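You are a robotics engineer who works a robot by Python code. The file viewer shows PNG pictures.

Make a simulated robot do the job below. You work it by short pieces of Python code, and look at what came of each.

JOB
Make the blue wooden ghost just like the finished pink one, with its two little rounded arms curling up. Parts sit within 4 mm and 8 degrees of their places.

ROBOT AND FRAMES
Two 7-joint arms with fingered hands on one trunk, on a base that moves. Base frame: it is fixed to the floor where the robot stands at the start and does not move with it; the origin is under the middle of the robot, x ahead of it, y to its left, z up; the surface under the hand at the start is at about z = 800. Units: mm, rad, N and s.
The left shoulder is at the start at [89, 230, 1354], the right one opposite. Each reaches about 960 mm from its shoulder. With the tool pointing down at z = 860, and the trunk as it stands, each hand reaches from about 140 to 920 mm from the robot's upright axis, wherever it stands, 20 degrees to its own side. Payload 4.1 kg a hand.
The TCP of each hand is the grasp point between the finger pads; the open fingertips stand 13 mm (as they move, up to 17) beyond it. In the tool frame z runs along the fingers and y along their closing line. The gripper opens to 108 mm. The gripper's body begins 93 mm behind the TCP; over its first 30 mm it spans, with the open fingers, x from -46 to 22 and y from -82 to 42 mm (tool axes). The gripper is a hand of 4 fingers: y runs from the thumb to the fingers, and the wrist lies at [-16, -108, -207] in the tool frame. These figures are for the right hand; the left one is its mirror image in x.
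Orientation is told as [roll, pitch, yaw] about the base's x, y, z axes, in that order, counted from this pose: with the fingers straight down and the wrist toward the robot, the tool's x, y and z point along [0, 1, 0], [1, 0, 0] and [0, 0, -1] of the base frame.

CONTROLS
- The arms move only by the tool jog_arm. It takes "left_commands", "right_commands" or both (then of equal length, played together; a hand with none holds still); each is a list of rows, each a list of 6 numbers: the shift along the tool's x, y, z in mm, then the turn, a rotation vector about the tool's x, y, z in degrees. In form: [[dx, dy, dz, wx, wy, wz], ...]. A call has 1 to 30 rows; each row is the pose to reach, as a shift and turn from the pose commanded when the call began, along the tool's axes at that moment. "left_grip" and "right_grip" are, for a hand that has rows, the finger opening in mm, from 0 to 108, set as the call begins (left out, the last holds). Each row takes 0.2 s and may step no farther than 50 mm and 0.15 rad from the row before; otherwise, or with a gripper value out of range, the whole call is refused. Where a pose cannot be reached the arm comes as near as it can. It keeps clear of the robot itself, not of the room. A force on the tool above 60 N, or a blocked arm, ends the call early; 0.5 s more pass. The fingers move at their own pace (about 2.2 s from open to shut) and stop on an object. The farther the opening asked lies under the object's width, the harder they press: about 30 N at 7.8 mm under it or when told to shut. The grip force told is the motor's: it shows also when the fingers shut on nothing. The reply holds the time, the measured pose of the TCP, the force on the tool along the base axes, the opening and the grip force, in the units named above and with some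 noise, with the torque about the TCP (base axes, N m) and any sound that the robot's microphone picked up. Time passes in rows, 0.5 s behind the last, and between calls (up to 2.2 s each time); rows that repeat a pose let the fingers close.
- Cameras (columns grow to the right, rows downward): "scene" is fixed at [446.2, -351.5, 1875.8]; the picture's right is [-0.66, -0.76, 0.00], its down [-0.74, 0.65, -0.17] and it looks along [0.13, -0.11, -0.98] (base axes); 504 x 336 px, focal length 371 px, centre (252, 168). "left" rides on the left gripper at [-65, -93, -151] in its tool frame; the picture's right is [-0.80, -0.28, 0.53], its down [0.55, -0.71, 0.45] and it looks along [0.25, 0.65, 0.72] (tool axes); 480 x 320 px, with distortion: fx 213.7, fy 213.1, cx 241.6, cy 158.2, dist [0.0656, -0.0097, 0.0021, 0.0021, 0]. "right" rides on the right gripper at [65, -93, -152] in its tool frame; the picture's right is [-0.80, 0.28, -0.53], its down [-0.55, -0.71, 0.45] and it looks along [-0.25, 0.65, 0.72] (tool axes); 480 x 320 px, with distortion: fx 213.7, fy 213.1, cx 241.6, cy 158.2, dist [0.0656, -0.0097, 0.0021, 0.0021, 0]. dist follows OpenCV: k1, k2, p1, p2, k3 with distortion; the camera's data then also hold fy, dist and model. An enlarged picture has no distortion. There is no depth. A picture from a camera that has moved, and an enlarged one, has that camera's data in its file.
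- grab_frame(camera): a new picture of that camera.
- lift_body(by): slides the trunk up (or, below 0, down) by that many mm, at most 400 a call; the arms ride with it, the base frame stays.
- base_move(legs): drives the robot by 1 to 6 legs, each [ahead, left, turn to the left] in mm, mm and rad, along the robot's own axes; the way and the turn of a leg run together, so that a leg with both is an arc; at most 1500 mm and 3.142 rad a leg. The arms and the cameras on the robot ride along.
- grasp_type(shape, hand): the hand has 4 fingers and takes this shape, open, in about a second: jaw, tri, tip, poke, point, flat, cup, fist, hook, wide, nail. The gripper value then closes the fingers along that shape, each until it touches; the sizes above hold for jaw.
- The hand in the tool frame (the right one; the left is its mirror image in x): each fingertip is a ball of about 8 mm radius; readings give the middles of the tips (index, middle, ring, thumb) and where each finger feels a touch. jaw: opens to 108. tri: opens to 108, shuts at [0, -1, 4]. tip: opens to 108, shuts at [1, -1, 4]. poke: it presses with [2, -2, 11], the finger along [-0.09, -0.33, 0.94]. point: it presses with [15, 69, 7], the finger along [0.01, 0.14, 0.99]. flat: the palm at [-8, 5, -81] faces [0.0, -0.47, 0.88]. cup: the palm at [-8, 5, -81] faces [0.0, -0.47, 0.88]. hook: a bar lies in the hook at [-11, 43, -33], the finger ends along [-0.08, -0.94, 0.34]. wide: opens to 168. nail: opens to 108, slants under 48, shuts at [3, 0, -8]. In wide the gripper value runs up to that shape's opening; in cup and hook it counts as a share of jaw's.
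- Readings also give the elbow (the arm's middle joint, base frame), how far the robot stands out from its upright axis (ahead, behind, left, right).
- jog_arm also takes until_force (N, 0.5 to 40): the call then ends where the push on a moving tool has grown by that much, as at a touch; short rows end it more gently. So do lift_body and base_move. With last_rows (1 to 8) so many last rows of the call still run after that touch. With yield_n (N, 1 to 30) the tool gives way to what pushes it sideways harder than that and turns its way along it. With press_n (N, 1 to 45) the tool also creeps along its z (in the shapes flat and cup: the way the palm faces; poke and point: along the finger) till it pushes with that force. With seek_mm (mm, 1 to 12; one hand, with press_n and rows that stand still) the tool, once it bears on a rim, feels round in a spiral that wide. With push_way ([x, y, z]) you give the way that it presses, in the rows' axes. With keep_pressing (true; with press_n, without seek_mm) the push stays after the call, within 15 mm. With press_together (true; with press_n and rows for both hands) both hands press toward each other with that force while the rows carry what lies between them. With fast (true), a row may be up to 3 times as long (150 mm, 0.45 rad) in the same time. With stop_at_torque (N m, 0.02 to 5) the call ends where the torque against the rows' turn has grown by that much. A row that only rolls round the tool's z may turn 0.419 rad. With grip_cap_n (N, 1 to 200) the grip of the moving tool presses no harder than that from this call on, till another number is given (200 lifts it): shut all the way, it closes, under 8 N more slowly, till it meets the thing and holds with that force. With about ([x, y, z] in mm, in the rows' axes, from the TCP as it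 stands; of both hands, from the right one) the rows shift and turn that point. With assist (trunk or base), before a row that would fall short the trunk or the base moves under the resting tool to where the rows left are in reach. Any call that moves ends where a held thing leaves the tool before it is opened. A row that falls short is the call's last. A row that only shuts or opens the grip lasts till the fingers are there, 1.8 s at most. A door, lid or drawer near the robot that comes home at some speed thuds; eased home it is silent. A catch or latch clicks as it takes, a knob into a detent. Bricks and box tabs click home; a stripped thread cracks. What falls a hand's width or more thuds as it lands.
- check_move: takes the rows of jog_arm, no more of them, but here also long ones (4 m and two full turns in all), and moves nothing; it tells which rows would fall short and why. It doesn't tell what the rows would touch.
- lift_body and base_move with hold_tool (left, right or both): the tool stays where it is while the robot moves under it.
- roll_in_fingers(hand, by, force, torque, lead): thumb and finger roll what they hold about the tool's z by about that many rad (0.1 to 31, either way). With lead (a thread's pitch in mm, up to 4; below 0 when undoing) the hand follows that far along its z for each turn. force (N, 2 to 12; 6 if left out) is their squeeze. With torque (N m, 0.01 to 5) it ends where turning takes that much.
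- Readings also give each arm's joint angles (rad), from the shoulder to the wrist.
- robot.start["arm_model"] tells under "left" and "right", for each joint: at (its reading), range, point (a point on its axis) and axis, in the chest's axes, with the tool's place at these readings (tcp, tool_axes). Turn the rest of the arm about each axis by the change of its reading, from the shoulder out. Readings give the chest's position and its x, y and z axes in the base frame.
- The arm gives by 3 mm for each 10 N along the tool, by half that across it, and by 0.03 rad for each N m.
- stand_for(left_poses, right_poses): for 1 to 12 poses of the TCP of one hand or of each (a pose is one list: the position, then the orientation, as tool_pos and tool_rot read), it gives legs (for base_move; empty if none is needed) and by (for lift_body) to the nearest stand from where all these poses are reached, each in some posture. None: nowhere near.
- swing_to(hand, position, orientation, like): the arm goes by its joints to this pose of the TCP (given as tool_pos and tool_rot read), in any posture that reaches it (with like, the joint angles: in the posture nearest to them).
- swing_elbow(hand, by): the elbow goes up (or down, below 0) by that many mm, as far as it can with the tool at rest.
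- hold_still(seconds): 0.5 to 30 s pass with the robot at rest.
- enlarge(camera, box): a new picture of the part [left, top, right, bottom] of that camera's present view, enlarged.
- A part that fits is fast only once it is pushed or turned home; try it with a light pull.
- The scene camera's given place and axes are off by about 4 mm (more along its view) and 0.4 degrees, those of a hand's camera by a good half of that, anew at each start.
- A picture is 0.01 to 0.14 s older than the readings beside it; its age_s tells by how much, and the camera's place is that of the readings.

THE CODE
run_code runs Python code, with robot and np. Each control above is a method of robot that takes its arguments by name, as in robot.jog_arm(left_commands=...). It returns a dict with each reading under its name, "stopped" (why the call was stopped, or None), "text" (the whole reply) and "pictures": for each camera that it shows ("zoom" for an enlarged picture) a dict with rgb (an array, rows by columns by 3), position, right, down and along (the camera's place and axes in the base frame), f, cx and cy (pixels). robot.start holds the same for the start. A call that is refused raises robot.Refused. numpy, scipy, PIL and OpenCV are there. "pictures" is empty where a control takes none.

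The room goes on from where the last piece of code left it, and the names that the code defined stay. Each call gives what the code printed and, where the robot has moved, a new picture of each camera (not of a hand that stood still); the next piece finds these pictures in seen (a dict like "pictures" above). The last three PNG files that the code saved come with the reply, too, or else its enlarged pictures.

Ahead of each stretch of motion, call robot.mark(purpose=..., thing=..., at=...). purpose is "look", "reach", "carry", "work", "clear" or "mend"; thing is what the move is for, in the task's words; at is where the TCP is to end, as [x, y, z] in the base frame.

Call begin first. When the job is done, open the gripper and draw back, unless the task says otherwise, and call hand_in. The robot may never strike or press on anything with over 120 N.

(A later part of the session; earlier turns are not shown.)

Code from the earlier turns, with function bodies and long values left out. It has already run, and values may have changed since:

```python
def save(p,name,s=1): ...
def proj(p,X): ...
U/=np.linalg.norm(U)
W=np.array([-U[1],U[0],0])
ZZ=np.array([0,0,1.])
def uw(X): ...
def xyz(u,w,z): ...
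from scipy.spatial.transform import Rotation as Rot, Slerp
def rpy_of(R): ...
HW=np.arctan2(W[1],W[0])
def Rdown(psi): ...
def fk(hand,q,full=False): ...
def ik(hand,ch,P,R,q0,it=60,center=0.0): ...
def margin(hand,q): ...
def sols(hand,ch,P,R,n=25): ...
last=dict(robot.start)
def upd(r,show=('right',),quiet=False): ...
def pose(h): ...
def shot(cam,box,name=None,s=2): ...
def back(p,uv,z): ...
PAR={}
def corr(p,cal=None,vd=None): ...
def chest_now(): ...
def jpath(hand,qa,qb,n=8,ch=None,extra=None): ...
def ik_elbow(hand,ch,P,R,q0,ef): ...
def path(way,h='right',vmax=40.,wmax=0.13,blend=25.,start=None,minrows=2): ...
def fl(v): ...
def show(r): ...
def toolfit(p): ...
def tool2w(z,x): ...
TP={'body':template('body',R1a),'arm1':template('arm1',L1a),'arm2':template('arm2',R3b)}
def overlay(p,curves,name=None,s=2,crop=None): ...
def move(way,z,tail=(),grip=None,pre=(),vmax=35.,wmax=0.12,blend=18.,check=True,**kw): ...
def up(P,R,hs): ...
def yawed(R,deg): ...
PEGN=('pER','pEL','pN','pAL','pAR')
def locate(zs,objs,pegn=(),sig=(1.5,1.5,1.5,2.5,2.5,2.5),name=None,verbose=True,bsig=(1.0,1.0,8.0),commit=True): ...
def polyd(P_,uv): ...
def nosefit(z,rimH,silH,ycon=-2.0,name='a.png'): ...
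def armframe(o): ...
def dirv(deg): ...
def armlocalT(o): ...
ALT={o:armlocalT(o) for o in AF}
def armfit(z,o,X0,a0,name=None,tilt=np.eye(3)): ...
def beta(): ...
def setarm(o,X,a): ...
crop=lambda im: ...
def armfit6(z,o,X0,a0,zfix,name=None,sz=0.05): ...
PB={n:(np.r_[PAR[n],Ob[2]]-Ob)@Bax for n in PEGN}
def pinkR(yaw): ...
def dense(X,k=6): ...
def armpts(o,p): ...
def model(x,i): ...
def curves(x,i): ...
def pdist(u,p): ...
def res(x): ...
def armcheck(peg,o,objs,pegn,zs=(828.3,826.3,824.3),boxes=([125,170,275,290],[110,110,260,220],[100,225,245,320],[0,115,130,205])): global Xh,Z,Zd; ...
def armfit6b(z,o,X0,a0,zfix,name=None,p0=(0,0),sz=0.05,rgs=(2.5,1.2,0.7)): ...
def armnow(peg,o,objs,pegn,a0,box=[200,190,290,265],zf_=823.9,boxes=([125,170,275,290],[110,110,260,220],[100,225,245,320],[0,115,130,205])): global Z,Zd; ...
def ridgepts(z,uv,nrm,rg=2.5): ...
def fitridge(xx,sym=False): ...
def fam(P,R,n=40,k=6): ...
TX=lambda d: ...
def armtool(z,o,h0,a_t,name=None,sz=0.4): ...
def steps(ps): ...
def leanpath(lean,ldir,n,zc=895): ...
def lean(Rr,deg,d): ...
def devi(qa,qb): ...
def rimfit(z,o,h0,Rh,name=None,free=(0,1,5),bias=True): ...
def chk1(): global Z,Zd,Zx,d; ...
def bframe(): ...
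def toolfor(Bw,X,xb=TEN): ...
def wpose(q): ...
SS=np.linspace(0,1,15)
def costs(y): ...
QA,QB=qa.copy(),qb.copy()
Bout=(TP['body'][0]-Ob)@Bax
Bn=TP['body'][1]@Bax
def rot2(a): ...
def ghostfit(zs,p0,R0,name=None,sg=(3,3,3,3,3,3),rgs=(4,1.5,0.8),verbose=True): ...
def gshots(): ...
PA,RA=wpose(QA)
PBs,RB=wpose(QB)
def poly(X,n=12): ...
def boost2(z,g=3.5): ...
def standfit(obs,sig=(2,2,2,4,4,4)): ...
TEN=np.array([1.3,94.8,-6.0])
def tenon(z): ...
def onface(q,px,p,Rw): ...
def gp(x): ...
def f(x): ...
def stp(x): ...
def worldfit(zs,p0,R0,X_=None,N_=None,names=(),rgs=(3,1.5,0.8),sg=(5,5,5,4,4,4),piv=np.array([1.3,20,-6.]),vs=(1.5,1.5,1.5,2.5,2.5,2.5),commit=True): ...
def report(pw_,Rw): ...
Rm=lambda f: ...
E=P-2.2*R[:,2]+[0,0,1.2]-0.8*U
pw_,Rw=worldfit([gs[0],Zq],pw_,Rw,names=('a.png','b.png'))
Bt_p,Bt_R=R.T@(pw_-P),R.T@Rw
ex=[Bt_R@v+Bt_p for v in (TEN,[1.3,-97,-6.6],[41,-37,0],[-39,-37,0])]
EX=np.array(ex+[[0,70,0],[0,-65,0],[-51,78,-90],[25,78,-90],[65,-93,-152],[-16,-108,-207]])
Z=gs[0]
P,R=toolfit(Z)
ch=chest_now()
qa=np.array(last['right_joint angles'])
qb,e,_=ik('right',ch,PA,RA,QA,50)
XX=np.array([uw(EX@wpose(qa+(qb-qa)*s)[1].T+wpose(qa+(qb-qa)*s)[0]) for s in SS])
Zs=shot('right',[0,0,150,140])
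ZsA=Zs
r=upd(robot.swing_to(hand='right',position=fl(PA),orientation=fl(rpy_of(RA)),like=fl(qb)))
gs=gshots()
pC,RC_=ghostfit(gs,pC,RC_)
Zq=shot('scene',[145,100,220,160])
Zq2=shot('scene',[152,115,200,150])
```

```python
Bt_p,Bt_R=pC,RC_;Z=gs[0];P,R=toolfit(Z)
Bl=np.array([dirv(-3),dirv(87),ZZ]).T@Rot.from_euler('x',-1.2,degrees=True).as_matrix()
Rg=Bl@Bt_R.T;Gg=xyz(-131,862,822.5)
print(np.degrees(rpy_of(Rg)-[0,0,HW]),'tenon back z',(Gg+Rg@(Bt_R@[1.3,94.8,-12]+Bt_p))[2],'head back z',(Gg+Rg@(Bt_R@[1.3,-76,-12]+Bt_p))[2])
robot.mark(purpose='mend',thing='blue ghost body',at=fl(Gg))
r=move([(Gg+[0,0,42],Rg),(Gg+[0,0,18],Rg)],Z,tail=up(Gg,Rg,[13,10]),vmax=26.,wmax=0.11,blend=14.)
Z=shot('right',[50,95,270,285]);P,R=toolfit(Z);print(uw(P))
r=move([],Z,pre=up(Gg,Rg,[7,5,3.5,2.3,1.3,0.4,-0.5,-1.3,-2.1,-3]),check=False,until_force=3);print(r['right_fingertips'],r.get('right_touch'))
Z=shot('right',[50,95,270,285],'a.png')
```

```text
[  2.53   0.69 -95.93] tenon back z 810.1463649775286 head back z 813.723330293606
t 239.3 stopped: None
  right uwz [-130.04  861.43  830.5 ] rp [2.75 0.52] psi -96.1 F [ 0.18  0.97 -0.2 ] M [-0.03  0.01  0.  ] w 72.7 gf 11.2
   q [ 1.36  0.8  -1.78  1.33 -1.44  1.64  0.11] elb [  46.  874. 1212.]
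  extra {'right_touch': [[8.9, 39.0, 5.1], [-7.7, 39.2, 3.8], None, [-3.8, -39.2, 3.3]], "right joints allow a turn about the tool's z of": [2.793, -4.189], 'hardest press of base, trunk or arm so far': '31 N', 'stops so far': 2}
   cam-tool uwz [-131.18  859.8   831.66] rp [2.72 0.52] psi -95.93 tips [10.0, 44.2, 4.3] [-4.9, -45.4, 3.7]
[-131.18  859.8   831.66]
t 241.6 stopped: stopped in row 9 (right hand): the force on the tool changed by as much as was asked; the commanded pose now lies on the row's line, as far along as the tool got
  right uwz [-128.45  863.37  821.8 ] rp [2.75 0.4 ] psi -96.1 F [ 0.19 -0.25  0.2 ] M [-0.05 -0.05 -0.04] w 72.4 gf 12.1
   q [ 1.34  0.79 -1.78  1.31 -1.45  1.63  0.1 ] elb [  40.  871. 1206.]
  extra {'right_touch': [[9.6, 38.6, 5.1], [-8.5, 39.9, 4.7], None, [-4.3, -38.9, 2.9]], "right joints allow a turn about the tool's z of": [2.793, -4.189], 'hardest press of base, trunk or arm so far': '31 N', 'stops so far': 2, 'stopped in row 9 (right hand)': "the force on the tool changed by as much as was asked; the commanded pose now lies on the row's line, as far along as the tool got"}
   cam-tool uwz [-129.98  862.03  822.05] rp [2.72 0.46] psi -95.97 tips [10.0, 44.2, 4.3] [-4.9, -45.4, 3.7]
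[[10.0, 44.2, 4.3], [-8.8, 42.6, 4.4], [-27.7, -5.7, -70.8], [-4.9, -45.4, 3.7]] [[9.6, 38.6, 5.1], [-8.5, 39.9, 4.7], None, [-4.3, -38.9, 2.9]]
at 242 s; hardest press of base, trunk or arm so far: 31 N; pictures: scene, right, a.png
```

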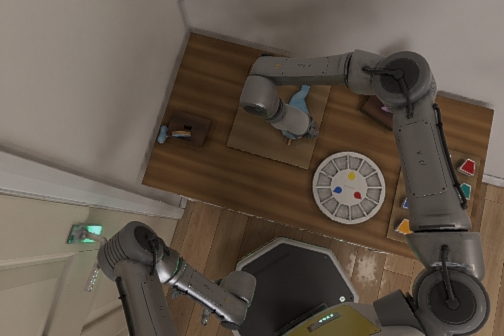

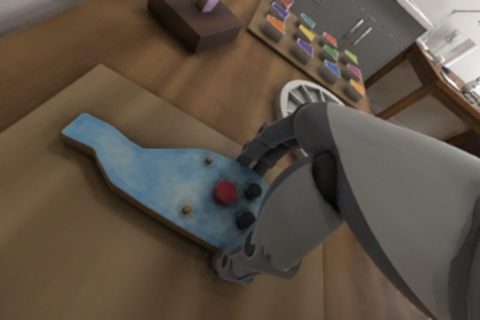

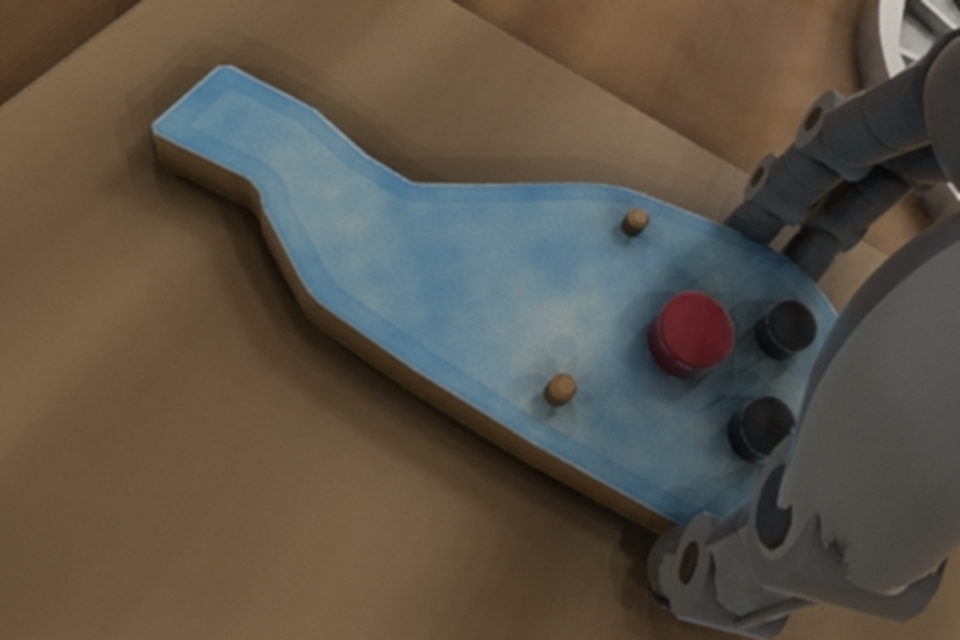

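```python
qs=corr(Zq);q2=corr(Zq2)
print('table edge',uw(back(qs,np.array([(350,0),(240,340),(133,670)])/2.,804.8)).round(1).tolist())
STn=back(qs,np.array([(319,385),(418,104),(814,224),(716,508)])/2.,830.1);print('stand',uw(STn).round(1).tolist())
SLn=back(q2,np.array([(648,254),(676,173),(820,213),(792,296)])/2.,830.1);print('slot',uw(SLn).round(1).tolist(),uw(SLn.mean(0)))
ZT=805.3
for o in ('arm1','arm2'):
    X0=back(q2,np.array([(213,470)])/2.,ZT+10.3)[0]-[0,0,10.3];Xw,aw=armfit(Zq2,o,X0,82,o[-1]+'.png');print(o,uw(Xw),aw)
    if o=='arm1': XW,AW=Xw,aw
for o in ('arm1','arm2'):
    for a0,px in ((12,(470,392)),(192,(750,398))):
        Rs=np.array([dirv(a0),-ZZ if False else np.cross(dirv(-78),dirv(a0)),dirv(-78)]).T
        cvx=1 if o=='arm2' else -1
        if Rs[2,1]*cvx<0: continue
        c=back(q2,np.array([px])/2.,839.7)[0]-Rs[:,2]*10.3
        print(o,a0);pp,RR=worldfit([ZsA,Zq2],c,Rs,ALT[o][0],ALT[o][1],piv=np.array([17,0,5.]),rgs=(4,2,1,0.7),sg=(5,5,5,5,8,5),commit=False);print(uw(pp),uw(RR.T).round(2).tolist())
        if o=='arm2': XS,RS=pp,RR
```

```text
table edge [[-513.6, 855.2, 804.8], [-514.6, 756.9, 804.8], [-515.6, 664.1, 804.8]]
stand [[-483.0, 745.4, 830.1], [-479.8, 824.9, 830.1], [-370.2, 819.5, 830.1], [-374.1, 739.9, 830.1]]
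slot [[-438.8, 776.0, 830.1], [-438.3, 789.3, 830.1], [-415.3, 788.7, 830.1], [-415.8, 775.1, 830.1]] [-427.05  782.28  830.1 ]
armfit n 126 median mm 0.05 shift [0.46 0.07] turn 10.6
arm1 [-497.07  729.71  805.3 ] 92.57986277186241
armfit n 68 median mm 0.05 shift [0.67 0.2 ] turn 4.7
arm2 [-496.86  729.83  805.3 ] 86.69579054059218
arm1 192
worldfit n [80, 80] med px 0.15 shift [ 6.79  9.88 -1.56] rot [ 0.34 -1.31 -3.37] view [  0.6  -0.2  -2.3   0.3 -27.1   0.6]
[-424.54  766.76  828.79] [[-0.97, -0.23, 0.06], [-0.06, -0.02, -1.0], [0.23, -0.97, 0.01]]
arm2 12
worldfit n [75, 78] med px 0.12 shift [ 4.16 -0.53 -0.11] rot [-0.46  1.04 -0.99] view [-1.2  0.9  1.8 -0.2 -0.4 -0.2]
[-454.28  757.28  839.43] [[0.97, 0.23, -0.02], [0.02, 0.01, 1.0], [0.23, -0.97, 0.01]]
at 242 s; hardest press of base, trunk or arm so far: 31 N; pictures: 1.png, 2.png
```

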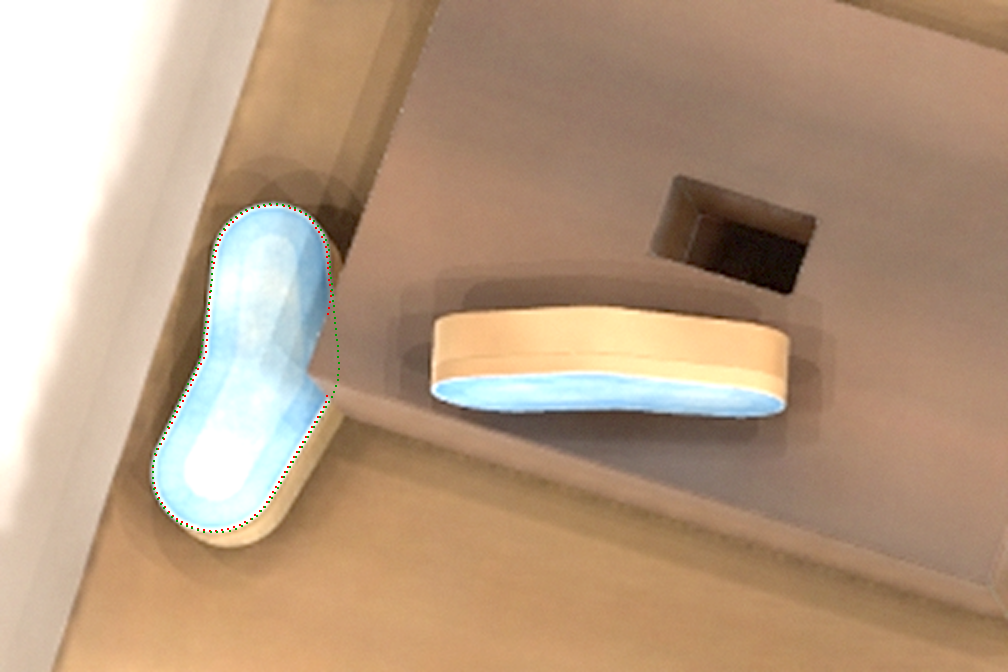

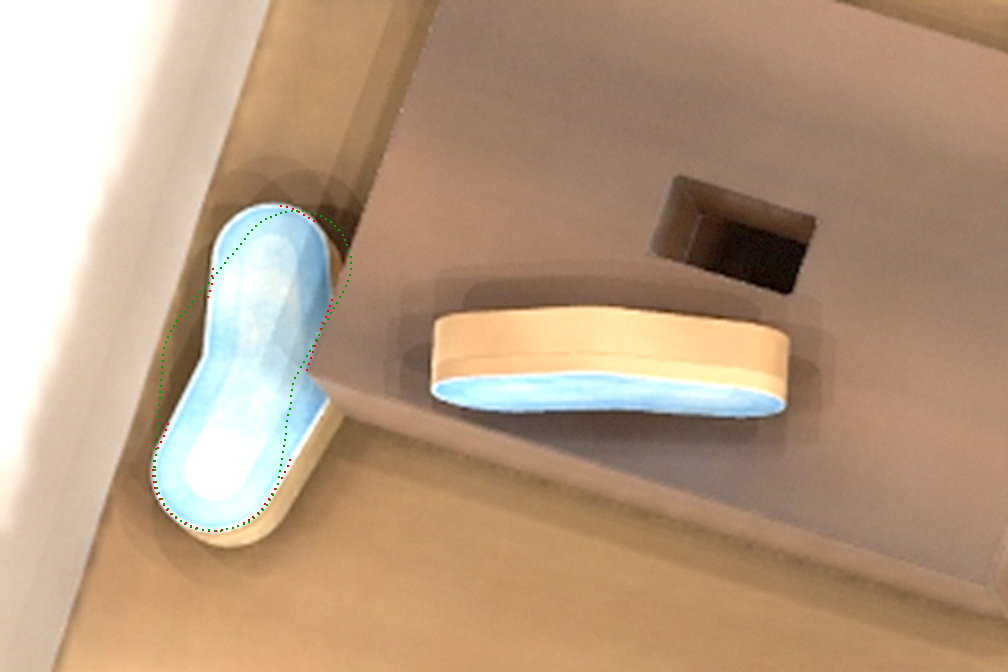

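```python
ch=chest_now()
def fam(P,R,n=40,k=6):
    S_=sols('right',ch,P,R,n);o=[]
    for q,pp in S_:
        if all(np.abs(q-a).max()>0.5 for a in o):
            o.append(q);e=fk('right',q,True)[2][3];print('   ',q.round(2),'margin %.2f'%margin('right',q),'elb',uw(e@ch[1].T+ch[0]).round())
        if len(o)>=k: break
    return o
for u_,w_,ps_ in ((-430,690,178),(-380,690,178),(-340,690,178),(-400,690,-2),(-443,765,99)):
    print(u_,w_,ps_);fam(xyz(u_,w_,818),Rdown(ps_),30,4)
IDX=np.array([15,69,-1.]);Rpt=lean(Rdown(60),5,180)
print('point at arm1');fam(xyz(-497,735,824)-Rpt@IDX,Rpt,30,4)
```

```text
-430 690 178
    [ 1.31  0.2  -1.31  0.81  2.05 -1.34 -1.61] margin 0.60 elb [-124.  740. 1139.]
    [ 1.12 -0.03 -0.03  0.34 -2.39  1.69  1.1 ] margin 0.31 elb [-132.  689. 1078.]
    [ 1.19  0.05 -0.76  0.28 -1.64  1.56  1.13] margin 0.25 elb [-133.  701. 1096.]
    [ 1.51  0.12 -2.52  0.59  0.21  1.24  0.9 ] margin 0.05 elb [-148.  721. 1175.]
-380 690 178
    [ 1.31  0.37 -1.71  0.81 -0.72  1.21  1.21] margin 0.77 elb [ -79.  788. 1141.]
    [ 1.25  0.4  -1.33  1.18  2.01 -1.24 -1.46] margin 0.76 elb [ -67.  796. 1135.]
    [ 0.95  0.15 -0.5   0.74 -1.93  1.71  1.31] margin 0.30 elb [ -68.  727. 1028.]
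-340 690 178
    [ 1.32  0.49 -1.78  1.04 -0.69  1.1   1.24] margin 0.79 elb [ -48.  818. 1161.]
    [ 1.35  0.52 -1.55  1.37  2.18 -1.07 -1.48] margin 0.68 elb [ -47.  823. 1179.]
    [ 0.86  0.25 -0.57  0.96 -1.85  1.72  1.4 ] margin 0.29 elb [ -25.  747. 1006.]
    [ 1.58  0.42 -2.32  1.16 -0.06  0.92  0.91] margin 0.25 elb [ -90.  797. 1238.]
-400 690 -2
    [ 1.71  0.1  -2.09  1.14 -1.69  1.23 -0.84] margin 0.48 elb [-175.  691. 1255.]
    [ 1.28  0.24 -1.62  1.53  0.86 -1.73  2.47] margin 0.28 elb [-106.  752. 1120.]
    [ 1.94 -0.05 -2.43  1.56  1.59 -0.91  2.76] margin 0.14 elb [-200.  618. 1311.]
-443 765 99
    [ 1.    0.48 -1.16  1.43  0.99 -0.84  0.2 ] margin 0.88 elb [   2.  808. 1063.]
    [ 1.49  0.49 -2.12  1.13 -0.55  0.2   2.42] margin 0.45 elb [ -65.  816. 1218.]
    [ 1.79  0.22 -2.46  1.12 -2.63 -0.2  -1.29] margin 0.11 elb [-151.  725. 1293.]
    [ 0.74 -0.33  0.18  1.25  0.13 -1.44 -0.73] margin 0.07 elb [-98. 566. 967.]
point at arm1
    [ 1.07  0.49 -1.49  1.65  0.37 -1.07  1.49] margin 0.86 elb [  -6.  811. 1077.]
    [ 0.68  0.24 -0.93  1.6   0.16 -1.25  0.93] margin 0.65 elb [ 19. 714. 948.]
    [ 1.65  0.37 -2.01  1.41 -2.35  0.67 -1.36] margin 0.52 elb [-114.  774. 1264.]
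    [ 0.48 -0.13 -0.49  1.52 -0.11 -1.29  0.43] margin 0.28 elb [ -8. 578. 901.]
at 242 s; hardest press of base, trunk or arm so far: 31 N; pictures: none, as the robot has not moved
```

```python
P,R=pose('right');Z['tool']=(P,R);P,R=toolfit(Z)
robot.mark(purpose='mend',thing='ghost arm',at=fl(xyz(-380,720,900)))
E=P+[0,0,72]-30*U-25*W;RE=lean(yawed(R,-12),14,200)
r=move([(P+[0,0,36],R),(E,RE)],Z,pre=up(P,R,[0.3,0.6,1,3,8]),grip=92,vmax=26.,wmax=0.11,blend=14.)
r=upd(robot.grasp_type(shape='point',hand='right'));print(r['right_fingertips'])
Z=shot('right',[0,0,480,320],'a.png')
```

```text
t 245.0 stopped: None
  right uwz [-159.3   837.63  893.8 ] rp [-6.19 11.29] psi -109.0 F [-0.11 -0.16  0.3 ] M [-0.01 -0.02 -0.04] w 93.8 gf 0.1
   q [ 1.36  0.94 -1.63  1.45 -1.28  1.56  0.23] elb [  94.  888. 1239.]
  extra {"right joints allow a turn about the tool's z of": [5.061, -4.887], 'hardest press of base, trunk or arm so far': '31 N', 'stops so far': 2}
   cam-tool uwz [-159.92  836.62  893.51] rp [-6.25 11.51] psi -109.01 tips [9.9, 52.3, 3.6] [-6.2, -53.3, 2.7]
t 246.6 stopped: None
  right uwz [-159.55  837.44  893.8 ] rp [-6.19 11.29] psi -108.9 F [-0.3   0.09  0.2 ] M [-0.02 -0.01  0.02] w 0.0 gf 0.0
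   q [ 1.36  0.94 -1.63  1.45 -1.28  1.56  0.22] elb [  94.  888. 1239.]
  extra {'hardest press of base, trunk or arm so far': '31 N', 'stops so far': 2}
[[16.0, 70.7, -1.7], [-10.1, -9.1, -55.2], [-27.6, -11.5, -61.3], [11.0, 36.1, -30.1]]
at 247 s; hardest press of base, trunk or arm so far: 31 N; pictures: scene, right, a.png
```

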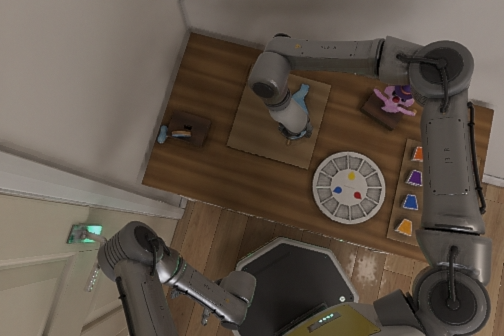

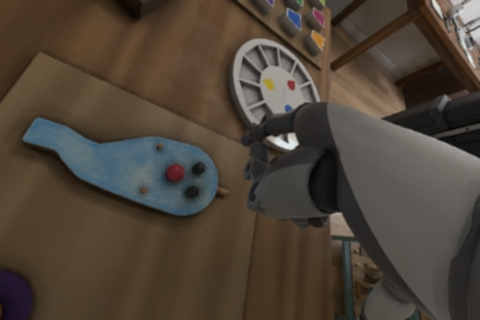

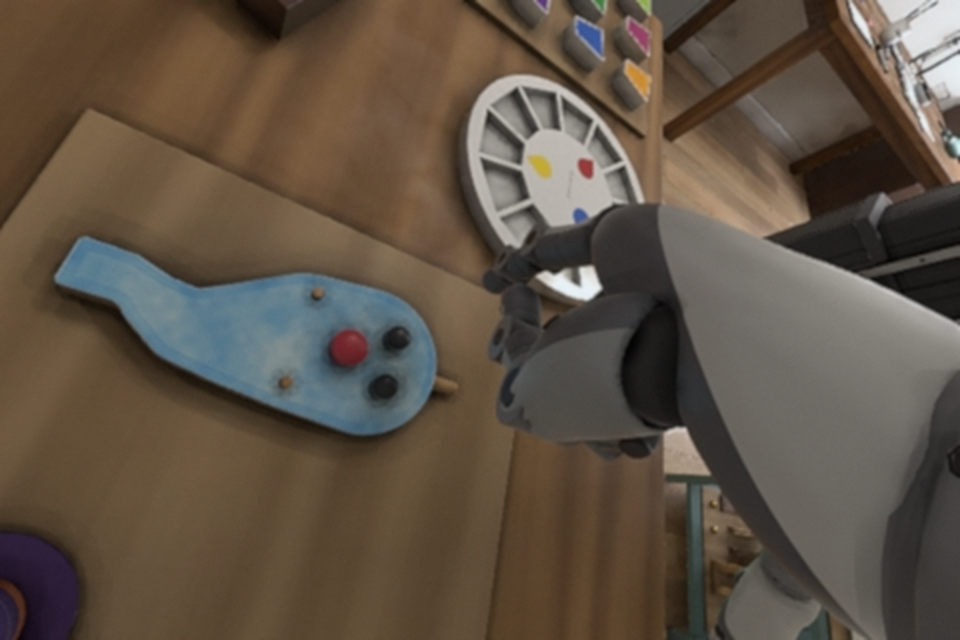

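```python
Z=shot('right',[15,105,240,235]);Ob,Bax=bframe();Zsb=shot('scene',[262,80,332,150])
pw_,Rw=worldfit([Z,Zsb],Ob,Bax,rgs=(6,3,1.5,0.8),sg=(6,6,0.02,0.02,0.02,3),names=('a.png',))
def setbody(pw_,Rw):
    a=np.degrees(np.arctan2(Rw[:,0]@W,Rw[:,0]@U));Rf_=np.array([dirv(a),dirv(a+90),ZZ]).T;o=np.r_[pw_[:2],PAR['zbody'][0]]
    TP['body']=(Bout@Rf_.T+o,Bn@Rf_.T)
    for n in PEGN: PAR[n]=(o+Rf_@PB[n])[:2]
setbody(pw_,Rw);locate([Z],['body'],pegn=[(Z,'pAL'),(Z,'pAR')]);print(uw(bframe()[0]),beta())
IDX=np.array([16,70.7,-1.7]);ch=chest_now();qa=np.array(last['right_joint angles'])
EX=np.array([IDX+[0,0,8],[11,36,-22],[-51,75,-90],[26,75,-90],[65,-93,-152],[-16,-108,-207]])
Rpt=lean(Rdown(60),5,180)
for tip in ((-420,715,885),(-390,705,900)):
    Pe=xyz(*tip)-Rpt@IDX
    for ez in (1100,1150,1200):
        qb,e=ik_elbow('right',ch,Pe,Rpt,np.array([1.2,0.5,-1.6,1.65,0.4,-1.0,1.5]),lambda el,q:np.r_[(el[2]-ez)*0.02])
        XX=np.array([uw(EX@wpose(qa+(qb-qa)*s)[1].T+wpose(qa+(qb-qa)*s)[0]) for s in SS]);print(tip,ez,qb.round(2),devi(qa,qb),'min u',XX[...,0].min().round(),'min z',XX[...,2].min().round(),'min w',XX[...,1].min().round())
jpath('right',qa,qb,8,extra=EX[:1])
```

```text
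worldfit n [450, 243] med px 0.14 shift [-1.87  2.36  0.  ] rot [ 0.   -0.    1.03] view [-0.3 -3.8 -1.1  0.4 -0.7 -0.7]
locate: n {'body': 450} rms mm 0.22 d [-0.62 -3.02 -1.2   1.23  2.7  -0.09] bias -0.16 body moved [-0.34 -0.68] mrad 0.4
[-129.91  902.91  823.56] -2.510595332650271
(-420, 715, 885) 1100 [ 1.06  0.66 -1.46  2.03  0.36 -1.27  1.55] (np.float64(136.0), np.float64(877.0)) min u -491.0 min z 860.0 min w 565.0
(-420, 715, 885) 1150 [ 1.21  0.69 -1.64  2.04  0.38 -1.19  1.71] (np.float64(122.0), np.float64(877.0)) min u -484.0 min z 862.0 min w 565.0
(-420, 715, 885) 1200 [ 1.36  0.69 -1.82  2.04  0.38 -1.11  1.88] (np.float64(109.0), np.float64(877.0)) min u -474.0 min z 864.0 min w 562.0
(-390, 705, 900) 1100 [ 1.03  0.71 -1.44  2.16  0.35 -1.35  1.56] (np.float64(142.0), np.float64(891.0)) min u -472.0 min z 860.0 min w 556.0
(-390, 705, 900) 1150 [ 1.18  0.74 -1.62  2.16  0.36 -1.27  1.71] (np.float64(128.0), np.float64(892.0)) min u -462.0 min z 862.0 min w 556.0
(-390, 705, 900) 1200 [ 1.34  0.75 -1.79  2.16  0.36 -1.18  1.87] (np.float64(114.0), np.float64(892.0)) min u -454.0 min z 863.0 min w 554.0
0.00 tcp [-159.  833.  897.] elb [  90.  887. 1240.] wr [-219.  859. 1121.] cam [-192.  930. 1056.] z [-0.22 -0.04 -0.97] [-90. 826. 875.]
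0.12 tcp [-228.  758.  896.] elb [  83.  885. 1235.] wr [-224.  825. 1121.] cam [-196.  877. 1041.] z [-0.44 -0.08 -0.89] [-170.  729.  863.]
0.25 tcp [-287.  695.  916.] elb [  75.  883. 1230.] wr [-227.  794. 1120.] cam [-197.  819. 1028.] z [-0.58 -0.07 -0.81] [-248.  643.  885.]
0.38 tcp [-336.  653.  943.] elb [  67.  881. 1225.] wr [-228.  766. 1118.] cam [-199.  757. 1024.] z [-0.63 -0.03 -0.78] [-320.  584.  926.]
0.50 tcp [-372.  634.  964.] elb [  59.  879. 1220.] wr [-227.  739. 1116.] cam [-204.  696. 1029.] z [-0.61  0.01 -0.8 ] [-384.  563.  965.]
0.62 tcp [-392.  635.  969.] elb [  52.  876. 1215.] wr [-224.  714. 1111.] cam [-217.  645. 1040.] z [-0.52  0.03 -0.85] [-432.  576.  983.]
0.75 tcp [-393.  648.  954.] elb [  44.  873. 1210.] wr [-219.  690. 1105.] cam [-234.  609. 1050.] z [-0.4   0.02 -0.92] [-454.  612.  973.]
0.88 tcp [-370.  665.  925.] elb [  37.  870. 1205.] wr [-212.  667. 1098.] cam [-251.  588. 1051.] z [-0.25  0.   -0.97] [-441.  659.  937.]
1.00 tcp [-321.  684.  892.] elb [  30.  867. 1200.] wr [-202.  643. 1090.] cam [-260.  581. 1040.] z [-0.09 -0.   -1.  ] [-391.  705.  892.]
at 247 s; hardest press of base, trunk or arm so far: 31 N; pictures: a.png
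```

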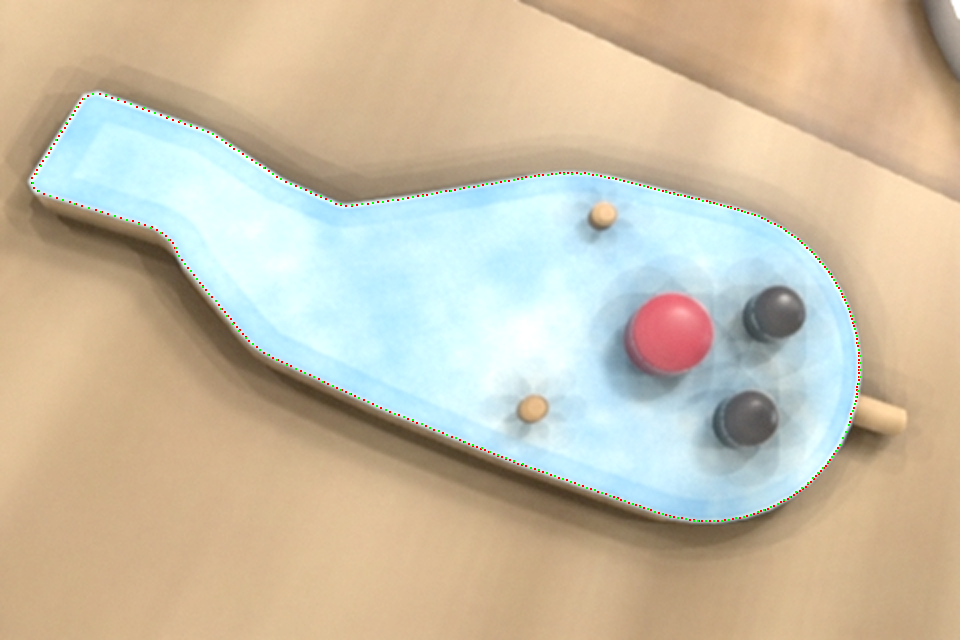

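```python
Pe=xyz(-405,712,885)-Rpt@IDX
qb,e=ik_elbow('right',ch,Pe,Rpt,np.array([1.2,0.5,-1.6,1.65,0.4,-1.0,1.5]),lambda el,q:np.r_[(el[2]-1170)*0.02])
r=upd(robot.swing_to(hand='right',position=fl(Pe),orientation=fl(rpy_of(Rpt)),like=fl(qb)));print(r['right_fingertips'])
Z=shot('right',[130,40,370,240]);q=corr(Z)
A2=lambda:np.vstack([ALT['arm2'][0][::2]@RS.T+XS,ALT['arm1'][0][::2]@np.array([dirv(AW),dirv(AW+90),ZZ]).T.T+XW])
overlay(boost2(Z,1.8),[proj(q,poly(STn,25)),proj(q,poly(SLn,5)),(proj(q,A2()),(255,0,0))],'a.png',2)
```

```text
t 250.2 stopped: None
  right uwz [-336.19  690.16  876.8 ] rp [ 2.52 -4.35] psi 60.1 F [ 0.22 -0.39  0.  ] M [0.01 0.   0.04] w 103.7 gf 0.1
   q [ 1.25  0.72 -1.71  2.09  0.35 -1.19  1.79] elb [  31.  862. 1171.]
  extra {'hardest press of base, trunk or arm so far': '31 N', 'stops so far': 2}
[[14.1, 66.6, 0.7], [-11.6, -6.4, -61.4], [-27.0, -11.5, -67.9], [10.8, 34.6, -29.0]]
at 250 s; hardest press of base, trunk or arm so far: 31 N; pictures: scene, right, a.png
```

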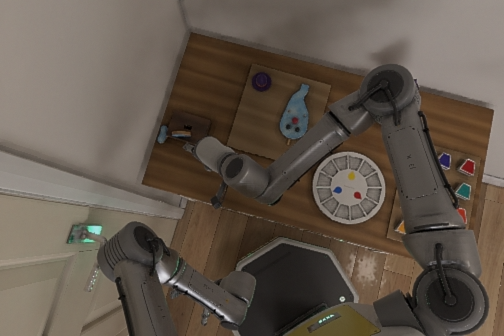

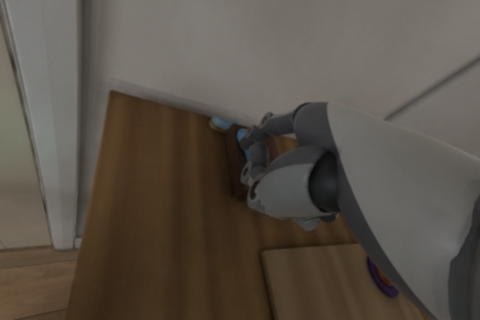

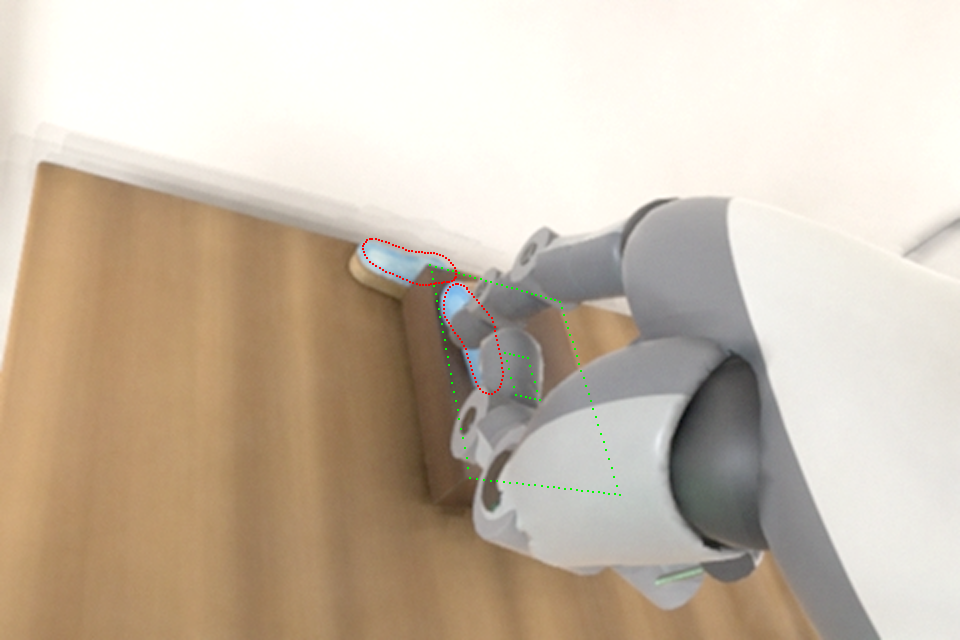

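```python
IDX=np.array([14.5,67.5,0.0]);Fp=XS+RS@[16,11.5,10.3];n_=RS[:,2]*[1,1,0];print(uw(Fp))
T_=lambda X,Rr=Rpt:(np.asarray(X)-Rr@IDX,Rr)
robot.mark(purpose='mend',thing='ghost arm',at=fl(T_(Fp)[0]))
P,R=toolfit(Z);st=path([T_(Fp+n_*24+[0,0,4]),T_(Fp+n_*15+[0,0,0.8])],'right',14.,0.1,6.,start=(P,R))
push=[T_(Fp+n_*k+[0,0,0.5]) for k in (11,7,3,-1,-4.5,-6)]
H1_=xyz(-495,735,846)
r=move([T_(Fp+[0,0,12]-20*U-8*W),T_(H1_+[0,0,10]),T_(H1_)],Z,pre=st+push+[T_(Fp-n_*5+[0,0,4])],vmax=16.,blend=8.);print(r['right_fingertips'],r.get('right_touch'))
Z=shot('right',[180,70,310,200]);q=corr(Z);overlay(boost2(Z,1.8),[proj(q,poly(STn,25)),proj(q,poly(SLn,5)),(proj(q,A2()),(255,0,0))],'a.png',2)
Zq=shot('scene',[145,100,220,160]);save(boost2(Zq,2),'b.png',2)
```

```text
[-436.2   750.99  850.73]
t 254.5 stopped: None
  right uwz [-429.74  714.41  840.6 ] rp [ 2.41 -4.24] psi 59.6 F [-0.28 -0.41  0.  ] M [0.03 0.03 0.05] w 103.7 gf 0.0
   q [ 1.27  0.53 -1.71  1.71  0.44 -1.01  1.71] elb [ -27.  827. 1150.]
  extra {"right joints allow a turn about the tool's z of": [2.443, -2.269], 'hardest press of base, trunk or arm so far': '31 N', 'stops so far': 2}
   cam-tool uwz [-427.86  713.8   839.31] rp [ 2.3  -4.13] psi 59.55 tips [14.1, 66.6, 0.7] [10.8, 34.6, -29.0]
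[[14.1, 66.6, 0.7], [-11.6, -6.4, -61.4], [-27.0, -11.5, -67.9], [10.8, 34.6, -29.0]] None
at 255 s; hardest press of base, trunk or arm so far: 31 N; pictures: scene, right, a.png, b.png
```

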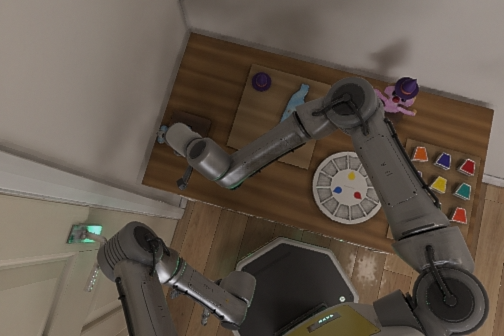

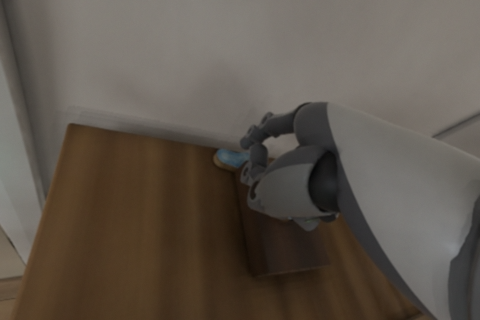

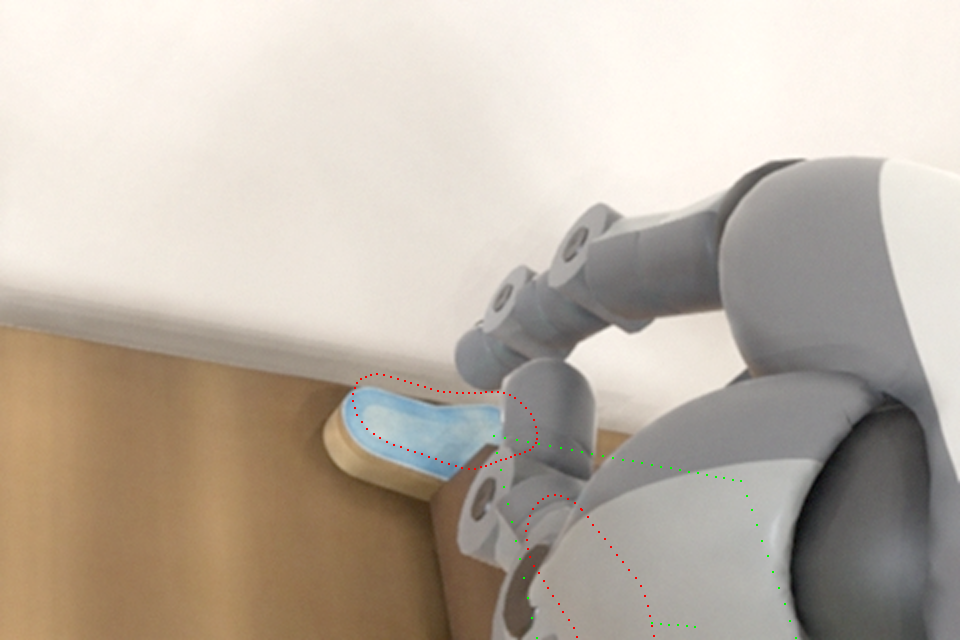

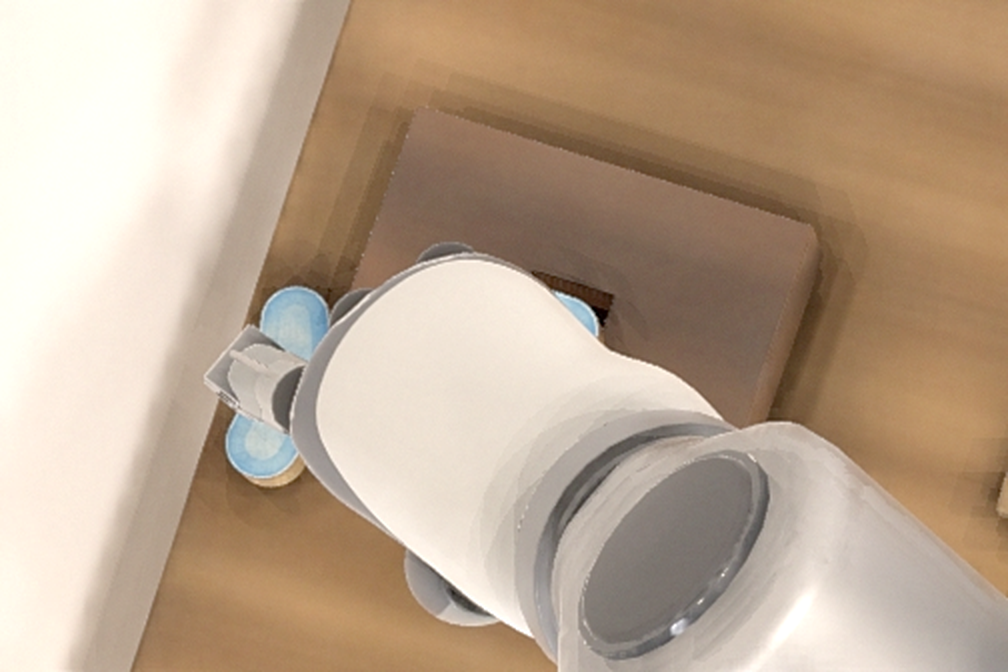

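```python
Xv,av=armfit(Z,'arm1',XW+2*U-1*W,AW);print(uw(Xv),av,'tip now',uw(tool2w(Z,IDX)))
Kc=Xv+6*dirv(av)+0.8*dirv(av-90)+[0,0,10.3+8]
r=move([],Z,pre=[T_(Kc+[0,0,h]) for h in (17,12,8,5,3.5,2.5,1.5,0.7,0,-0.7,-1.4,-2.1,-2.8,-3.5)],check=False,until_force=1.5);print(r['right_fingertips'],r.get('right_touch'))
Z=shot('right',[190,75,290,175]);save(boost2(Z,1.8),'a.png',2);print(uw(tool2w(Z,IDX)))
Zq=shot('scene',[150,115,190,150]);save(boost2(Zq,2),'b.png',2)
```

```text
armfit n 86 median mm 0.15 shift [ 2.26 -2.16] turn -0.5
[-492.81  726.55  805.3 ] 92.07742233976516 tip now [-493.21  735.41  844.75]
t 257.6 stopped: None
  right uwz [-427.68  711.77  813.4 ] rp [ 2.81 -4.47] psi 60.1 F [-0.11 -0.16  0.4 ] M [ 0.02 -0.03  0.  ] w 103.7 gf 0.2
   q [ 1.22  0.51 -1.71  1.67  0.38 -0.98  1.71] elb [ -22.  822. 1130.]
  extra {"right joints allow a turn about the tool's z of": [2.269, -2.269], 'hardest press of base, trunk or arm so far': '31 N', 'stops so far': 2}
   cam-tool uwz [-427.44  711.7   813.38] rp [ 2.75 -4.36] psi 60.16 tips [14.1, 66.6, 0.7] [10.8, 34.6, -29.0]
[[14.1, 66.6, 0.7], [-11.6, -6.4, -61.4], [-27.0, -11.5, -67.9], [10.8, 34.6, -29.0]] None
[-492.98  732.6   819.2 ]
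at 258 s; hardest press of base, trunk or arm so far: 31 N; pictures: scene, right, a.png, b.png
```

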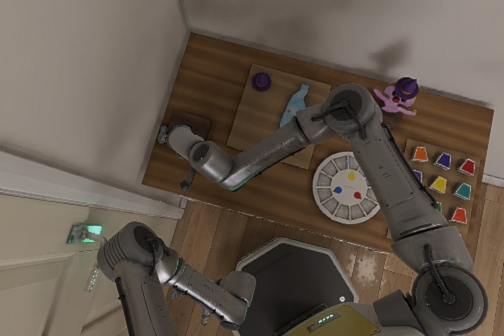

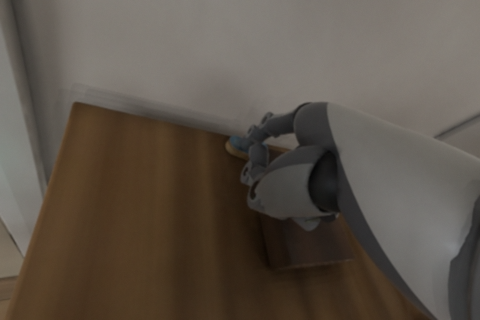

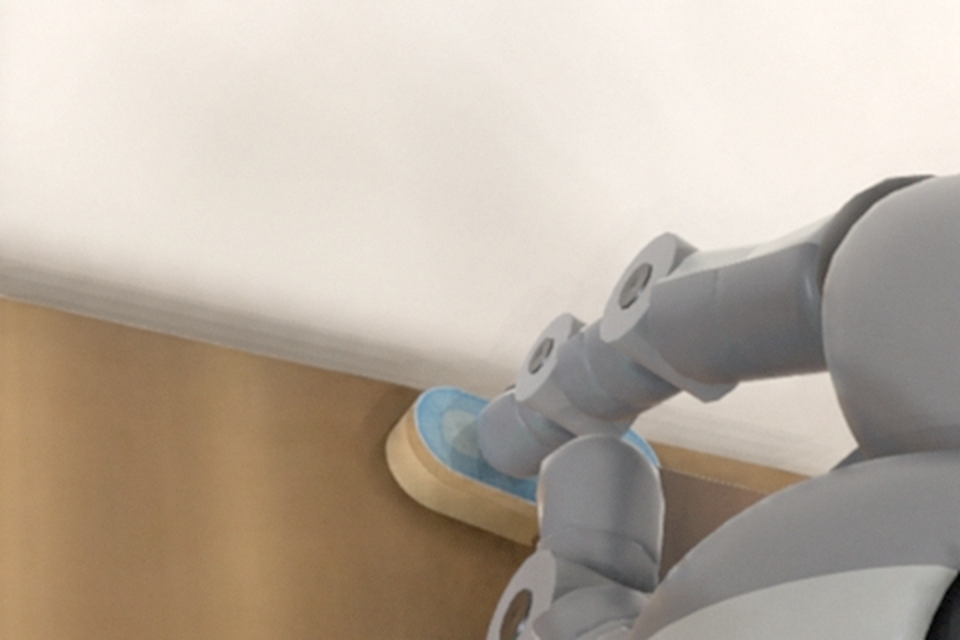

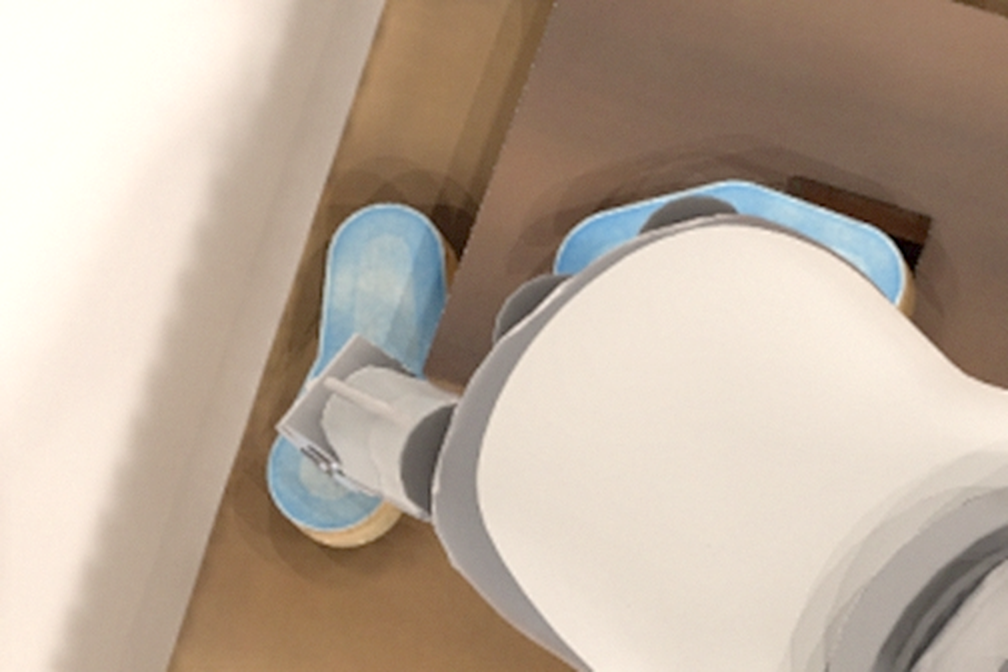

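```python
Kc=tool2w(Z,IDX)-1.8*U+1.5*W
r=move([],Z,pre=[T_(Kc-[0,0,h]) for h in np.arange(0.8,8,0.8)],check=False,until_force=1.5);print(r['right_fingertips'],r.get('right_touch'))
Z=shot('right',[190,75,290,175]);save(boost2(Z,1.8),'a.png',2);print(uw(tool2w(Z,IDX)))
```

```text
t 259.7 stopped: stopped in row 8 (right hand): the force on the tool changed by as much as was asked; the commanded pose now lies on the row's line, as far along as the tool got
  right uwz [-429.02  712.82  810.3 ] rp [ 2.81 -4.58] psi 60.1 F [-0.3   0.45  0.9 ] M [ 0.03  0.08 -0.04] w 0.1 gf 0.1
   q [ 1.23  0.5  -1.73  1.66  0.38 -0.97  1.73] elb [ -27.  821. 1131.]
  extra {'right_touch': [[14.6, 68.0, 6.3], None, None, None], "right joints allow a turn about the tool's z of": [2.269, -2.269], 'hardest press of base, trunk or arm so far': '31 N', 'stops so far': 2, 'stopped in row 8 (right hand)': "the force on the tool changed by as much as was asked; the commanded pose now lies on the row's line, as far along as the tool got"}
   cam-tool uwz [-430.38  713.01  809.65] rp [ 2.72 -4.5 ] psi 60.17 tips [15.4, 67.9, -0.1] [10.8, 34.6, -29.0]
[[15.4, 67.9, -0.1], [-11.6, -6.4, -61.4], [-27.0, -11.5, -67.9], [10.8, 34.6, -29.0]] [[14.6, 68.0, 6.3], None, None, None]
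[-495.91  733.89  815.63]
at 260 s; hardest press of base, trunk or arm so far: 31 N; pictures: scene, right, a.png
```

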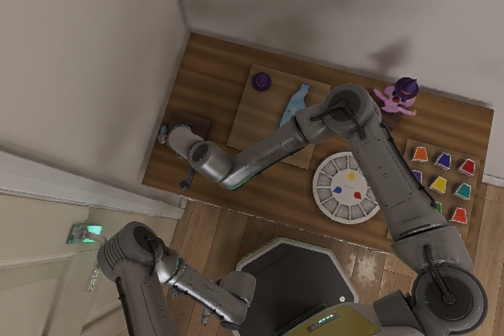

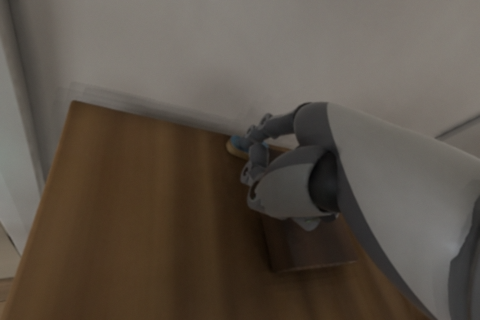

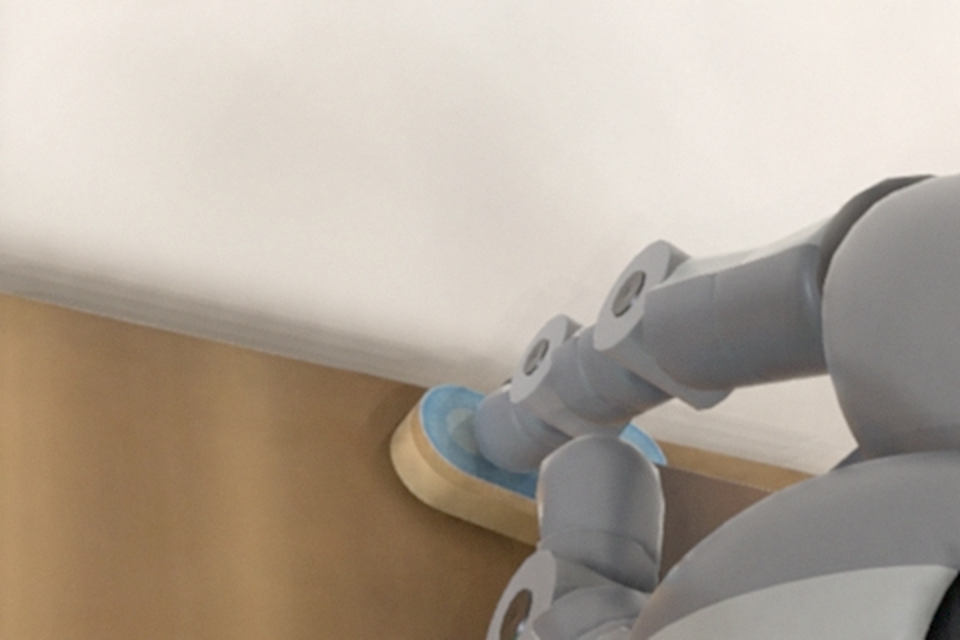

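```python
P,R=pose('right');robot.mark(purpose='mend',thing='ghost arm',at=fl(P-52*W+4*U))
r=upd(robot.jog_arm(right_commands=[fl(np.r_[R.T@(-W*k+U*max(0,k-15)*0.15),0,0,0]) for k in (0,2,6,12,20,29,38,46,52)],press_n=2,push_way=fl(R.T@-ZZ)));show(r);print(r['right_fingertips'],r.get('right_touch'))
Z=shot('right',[190,75,320,185]);save(boost2(Z,1.8),'a.png',2)
Zq=shot('scene',[145,110,215,170]);save(boost2(Zq,2),'b.png',2)
```

```text
t 262.1 stopped: None
  right uwz [-424.13  660.87  807.3 ] rp [ 2.35 -4.18] psi 60.0 F [0.56 0.1  0.2 ] M [ 0.02 -0.   -0.03] w 103.7 gf 0.1
   q [ 1.21  0.44 -1.72  1.72  0.35 -1.09  1.77] elb [ -40.  806. 1115.]
  extra {"right joints allow a turn about the tool's z of": [2.094, -2.618], 'hardest press of base, trunk or arm so far': '31 N', 'stops so far': 2}
   cam-tool uwz [-425.26  660.92  805.86] rp [ 2.28 -4.2 ] psi 60.09 tips [15.6, 67.5, 0.1] [10.8, 34.6, -29.0]
[[15.6, 67.5, 0.1], [-11.6, -6.4, -61.4], [-27.0, -11.5, -67.9], [10.8, 34.6, -29.0]] None
at 262 s; hardest press of base, trunk or arm so far: 31 N; pictures: scene, right, a.png, b.png
```

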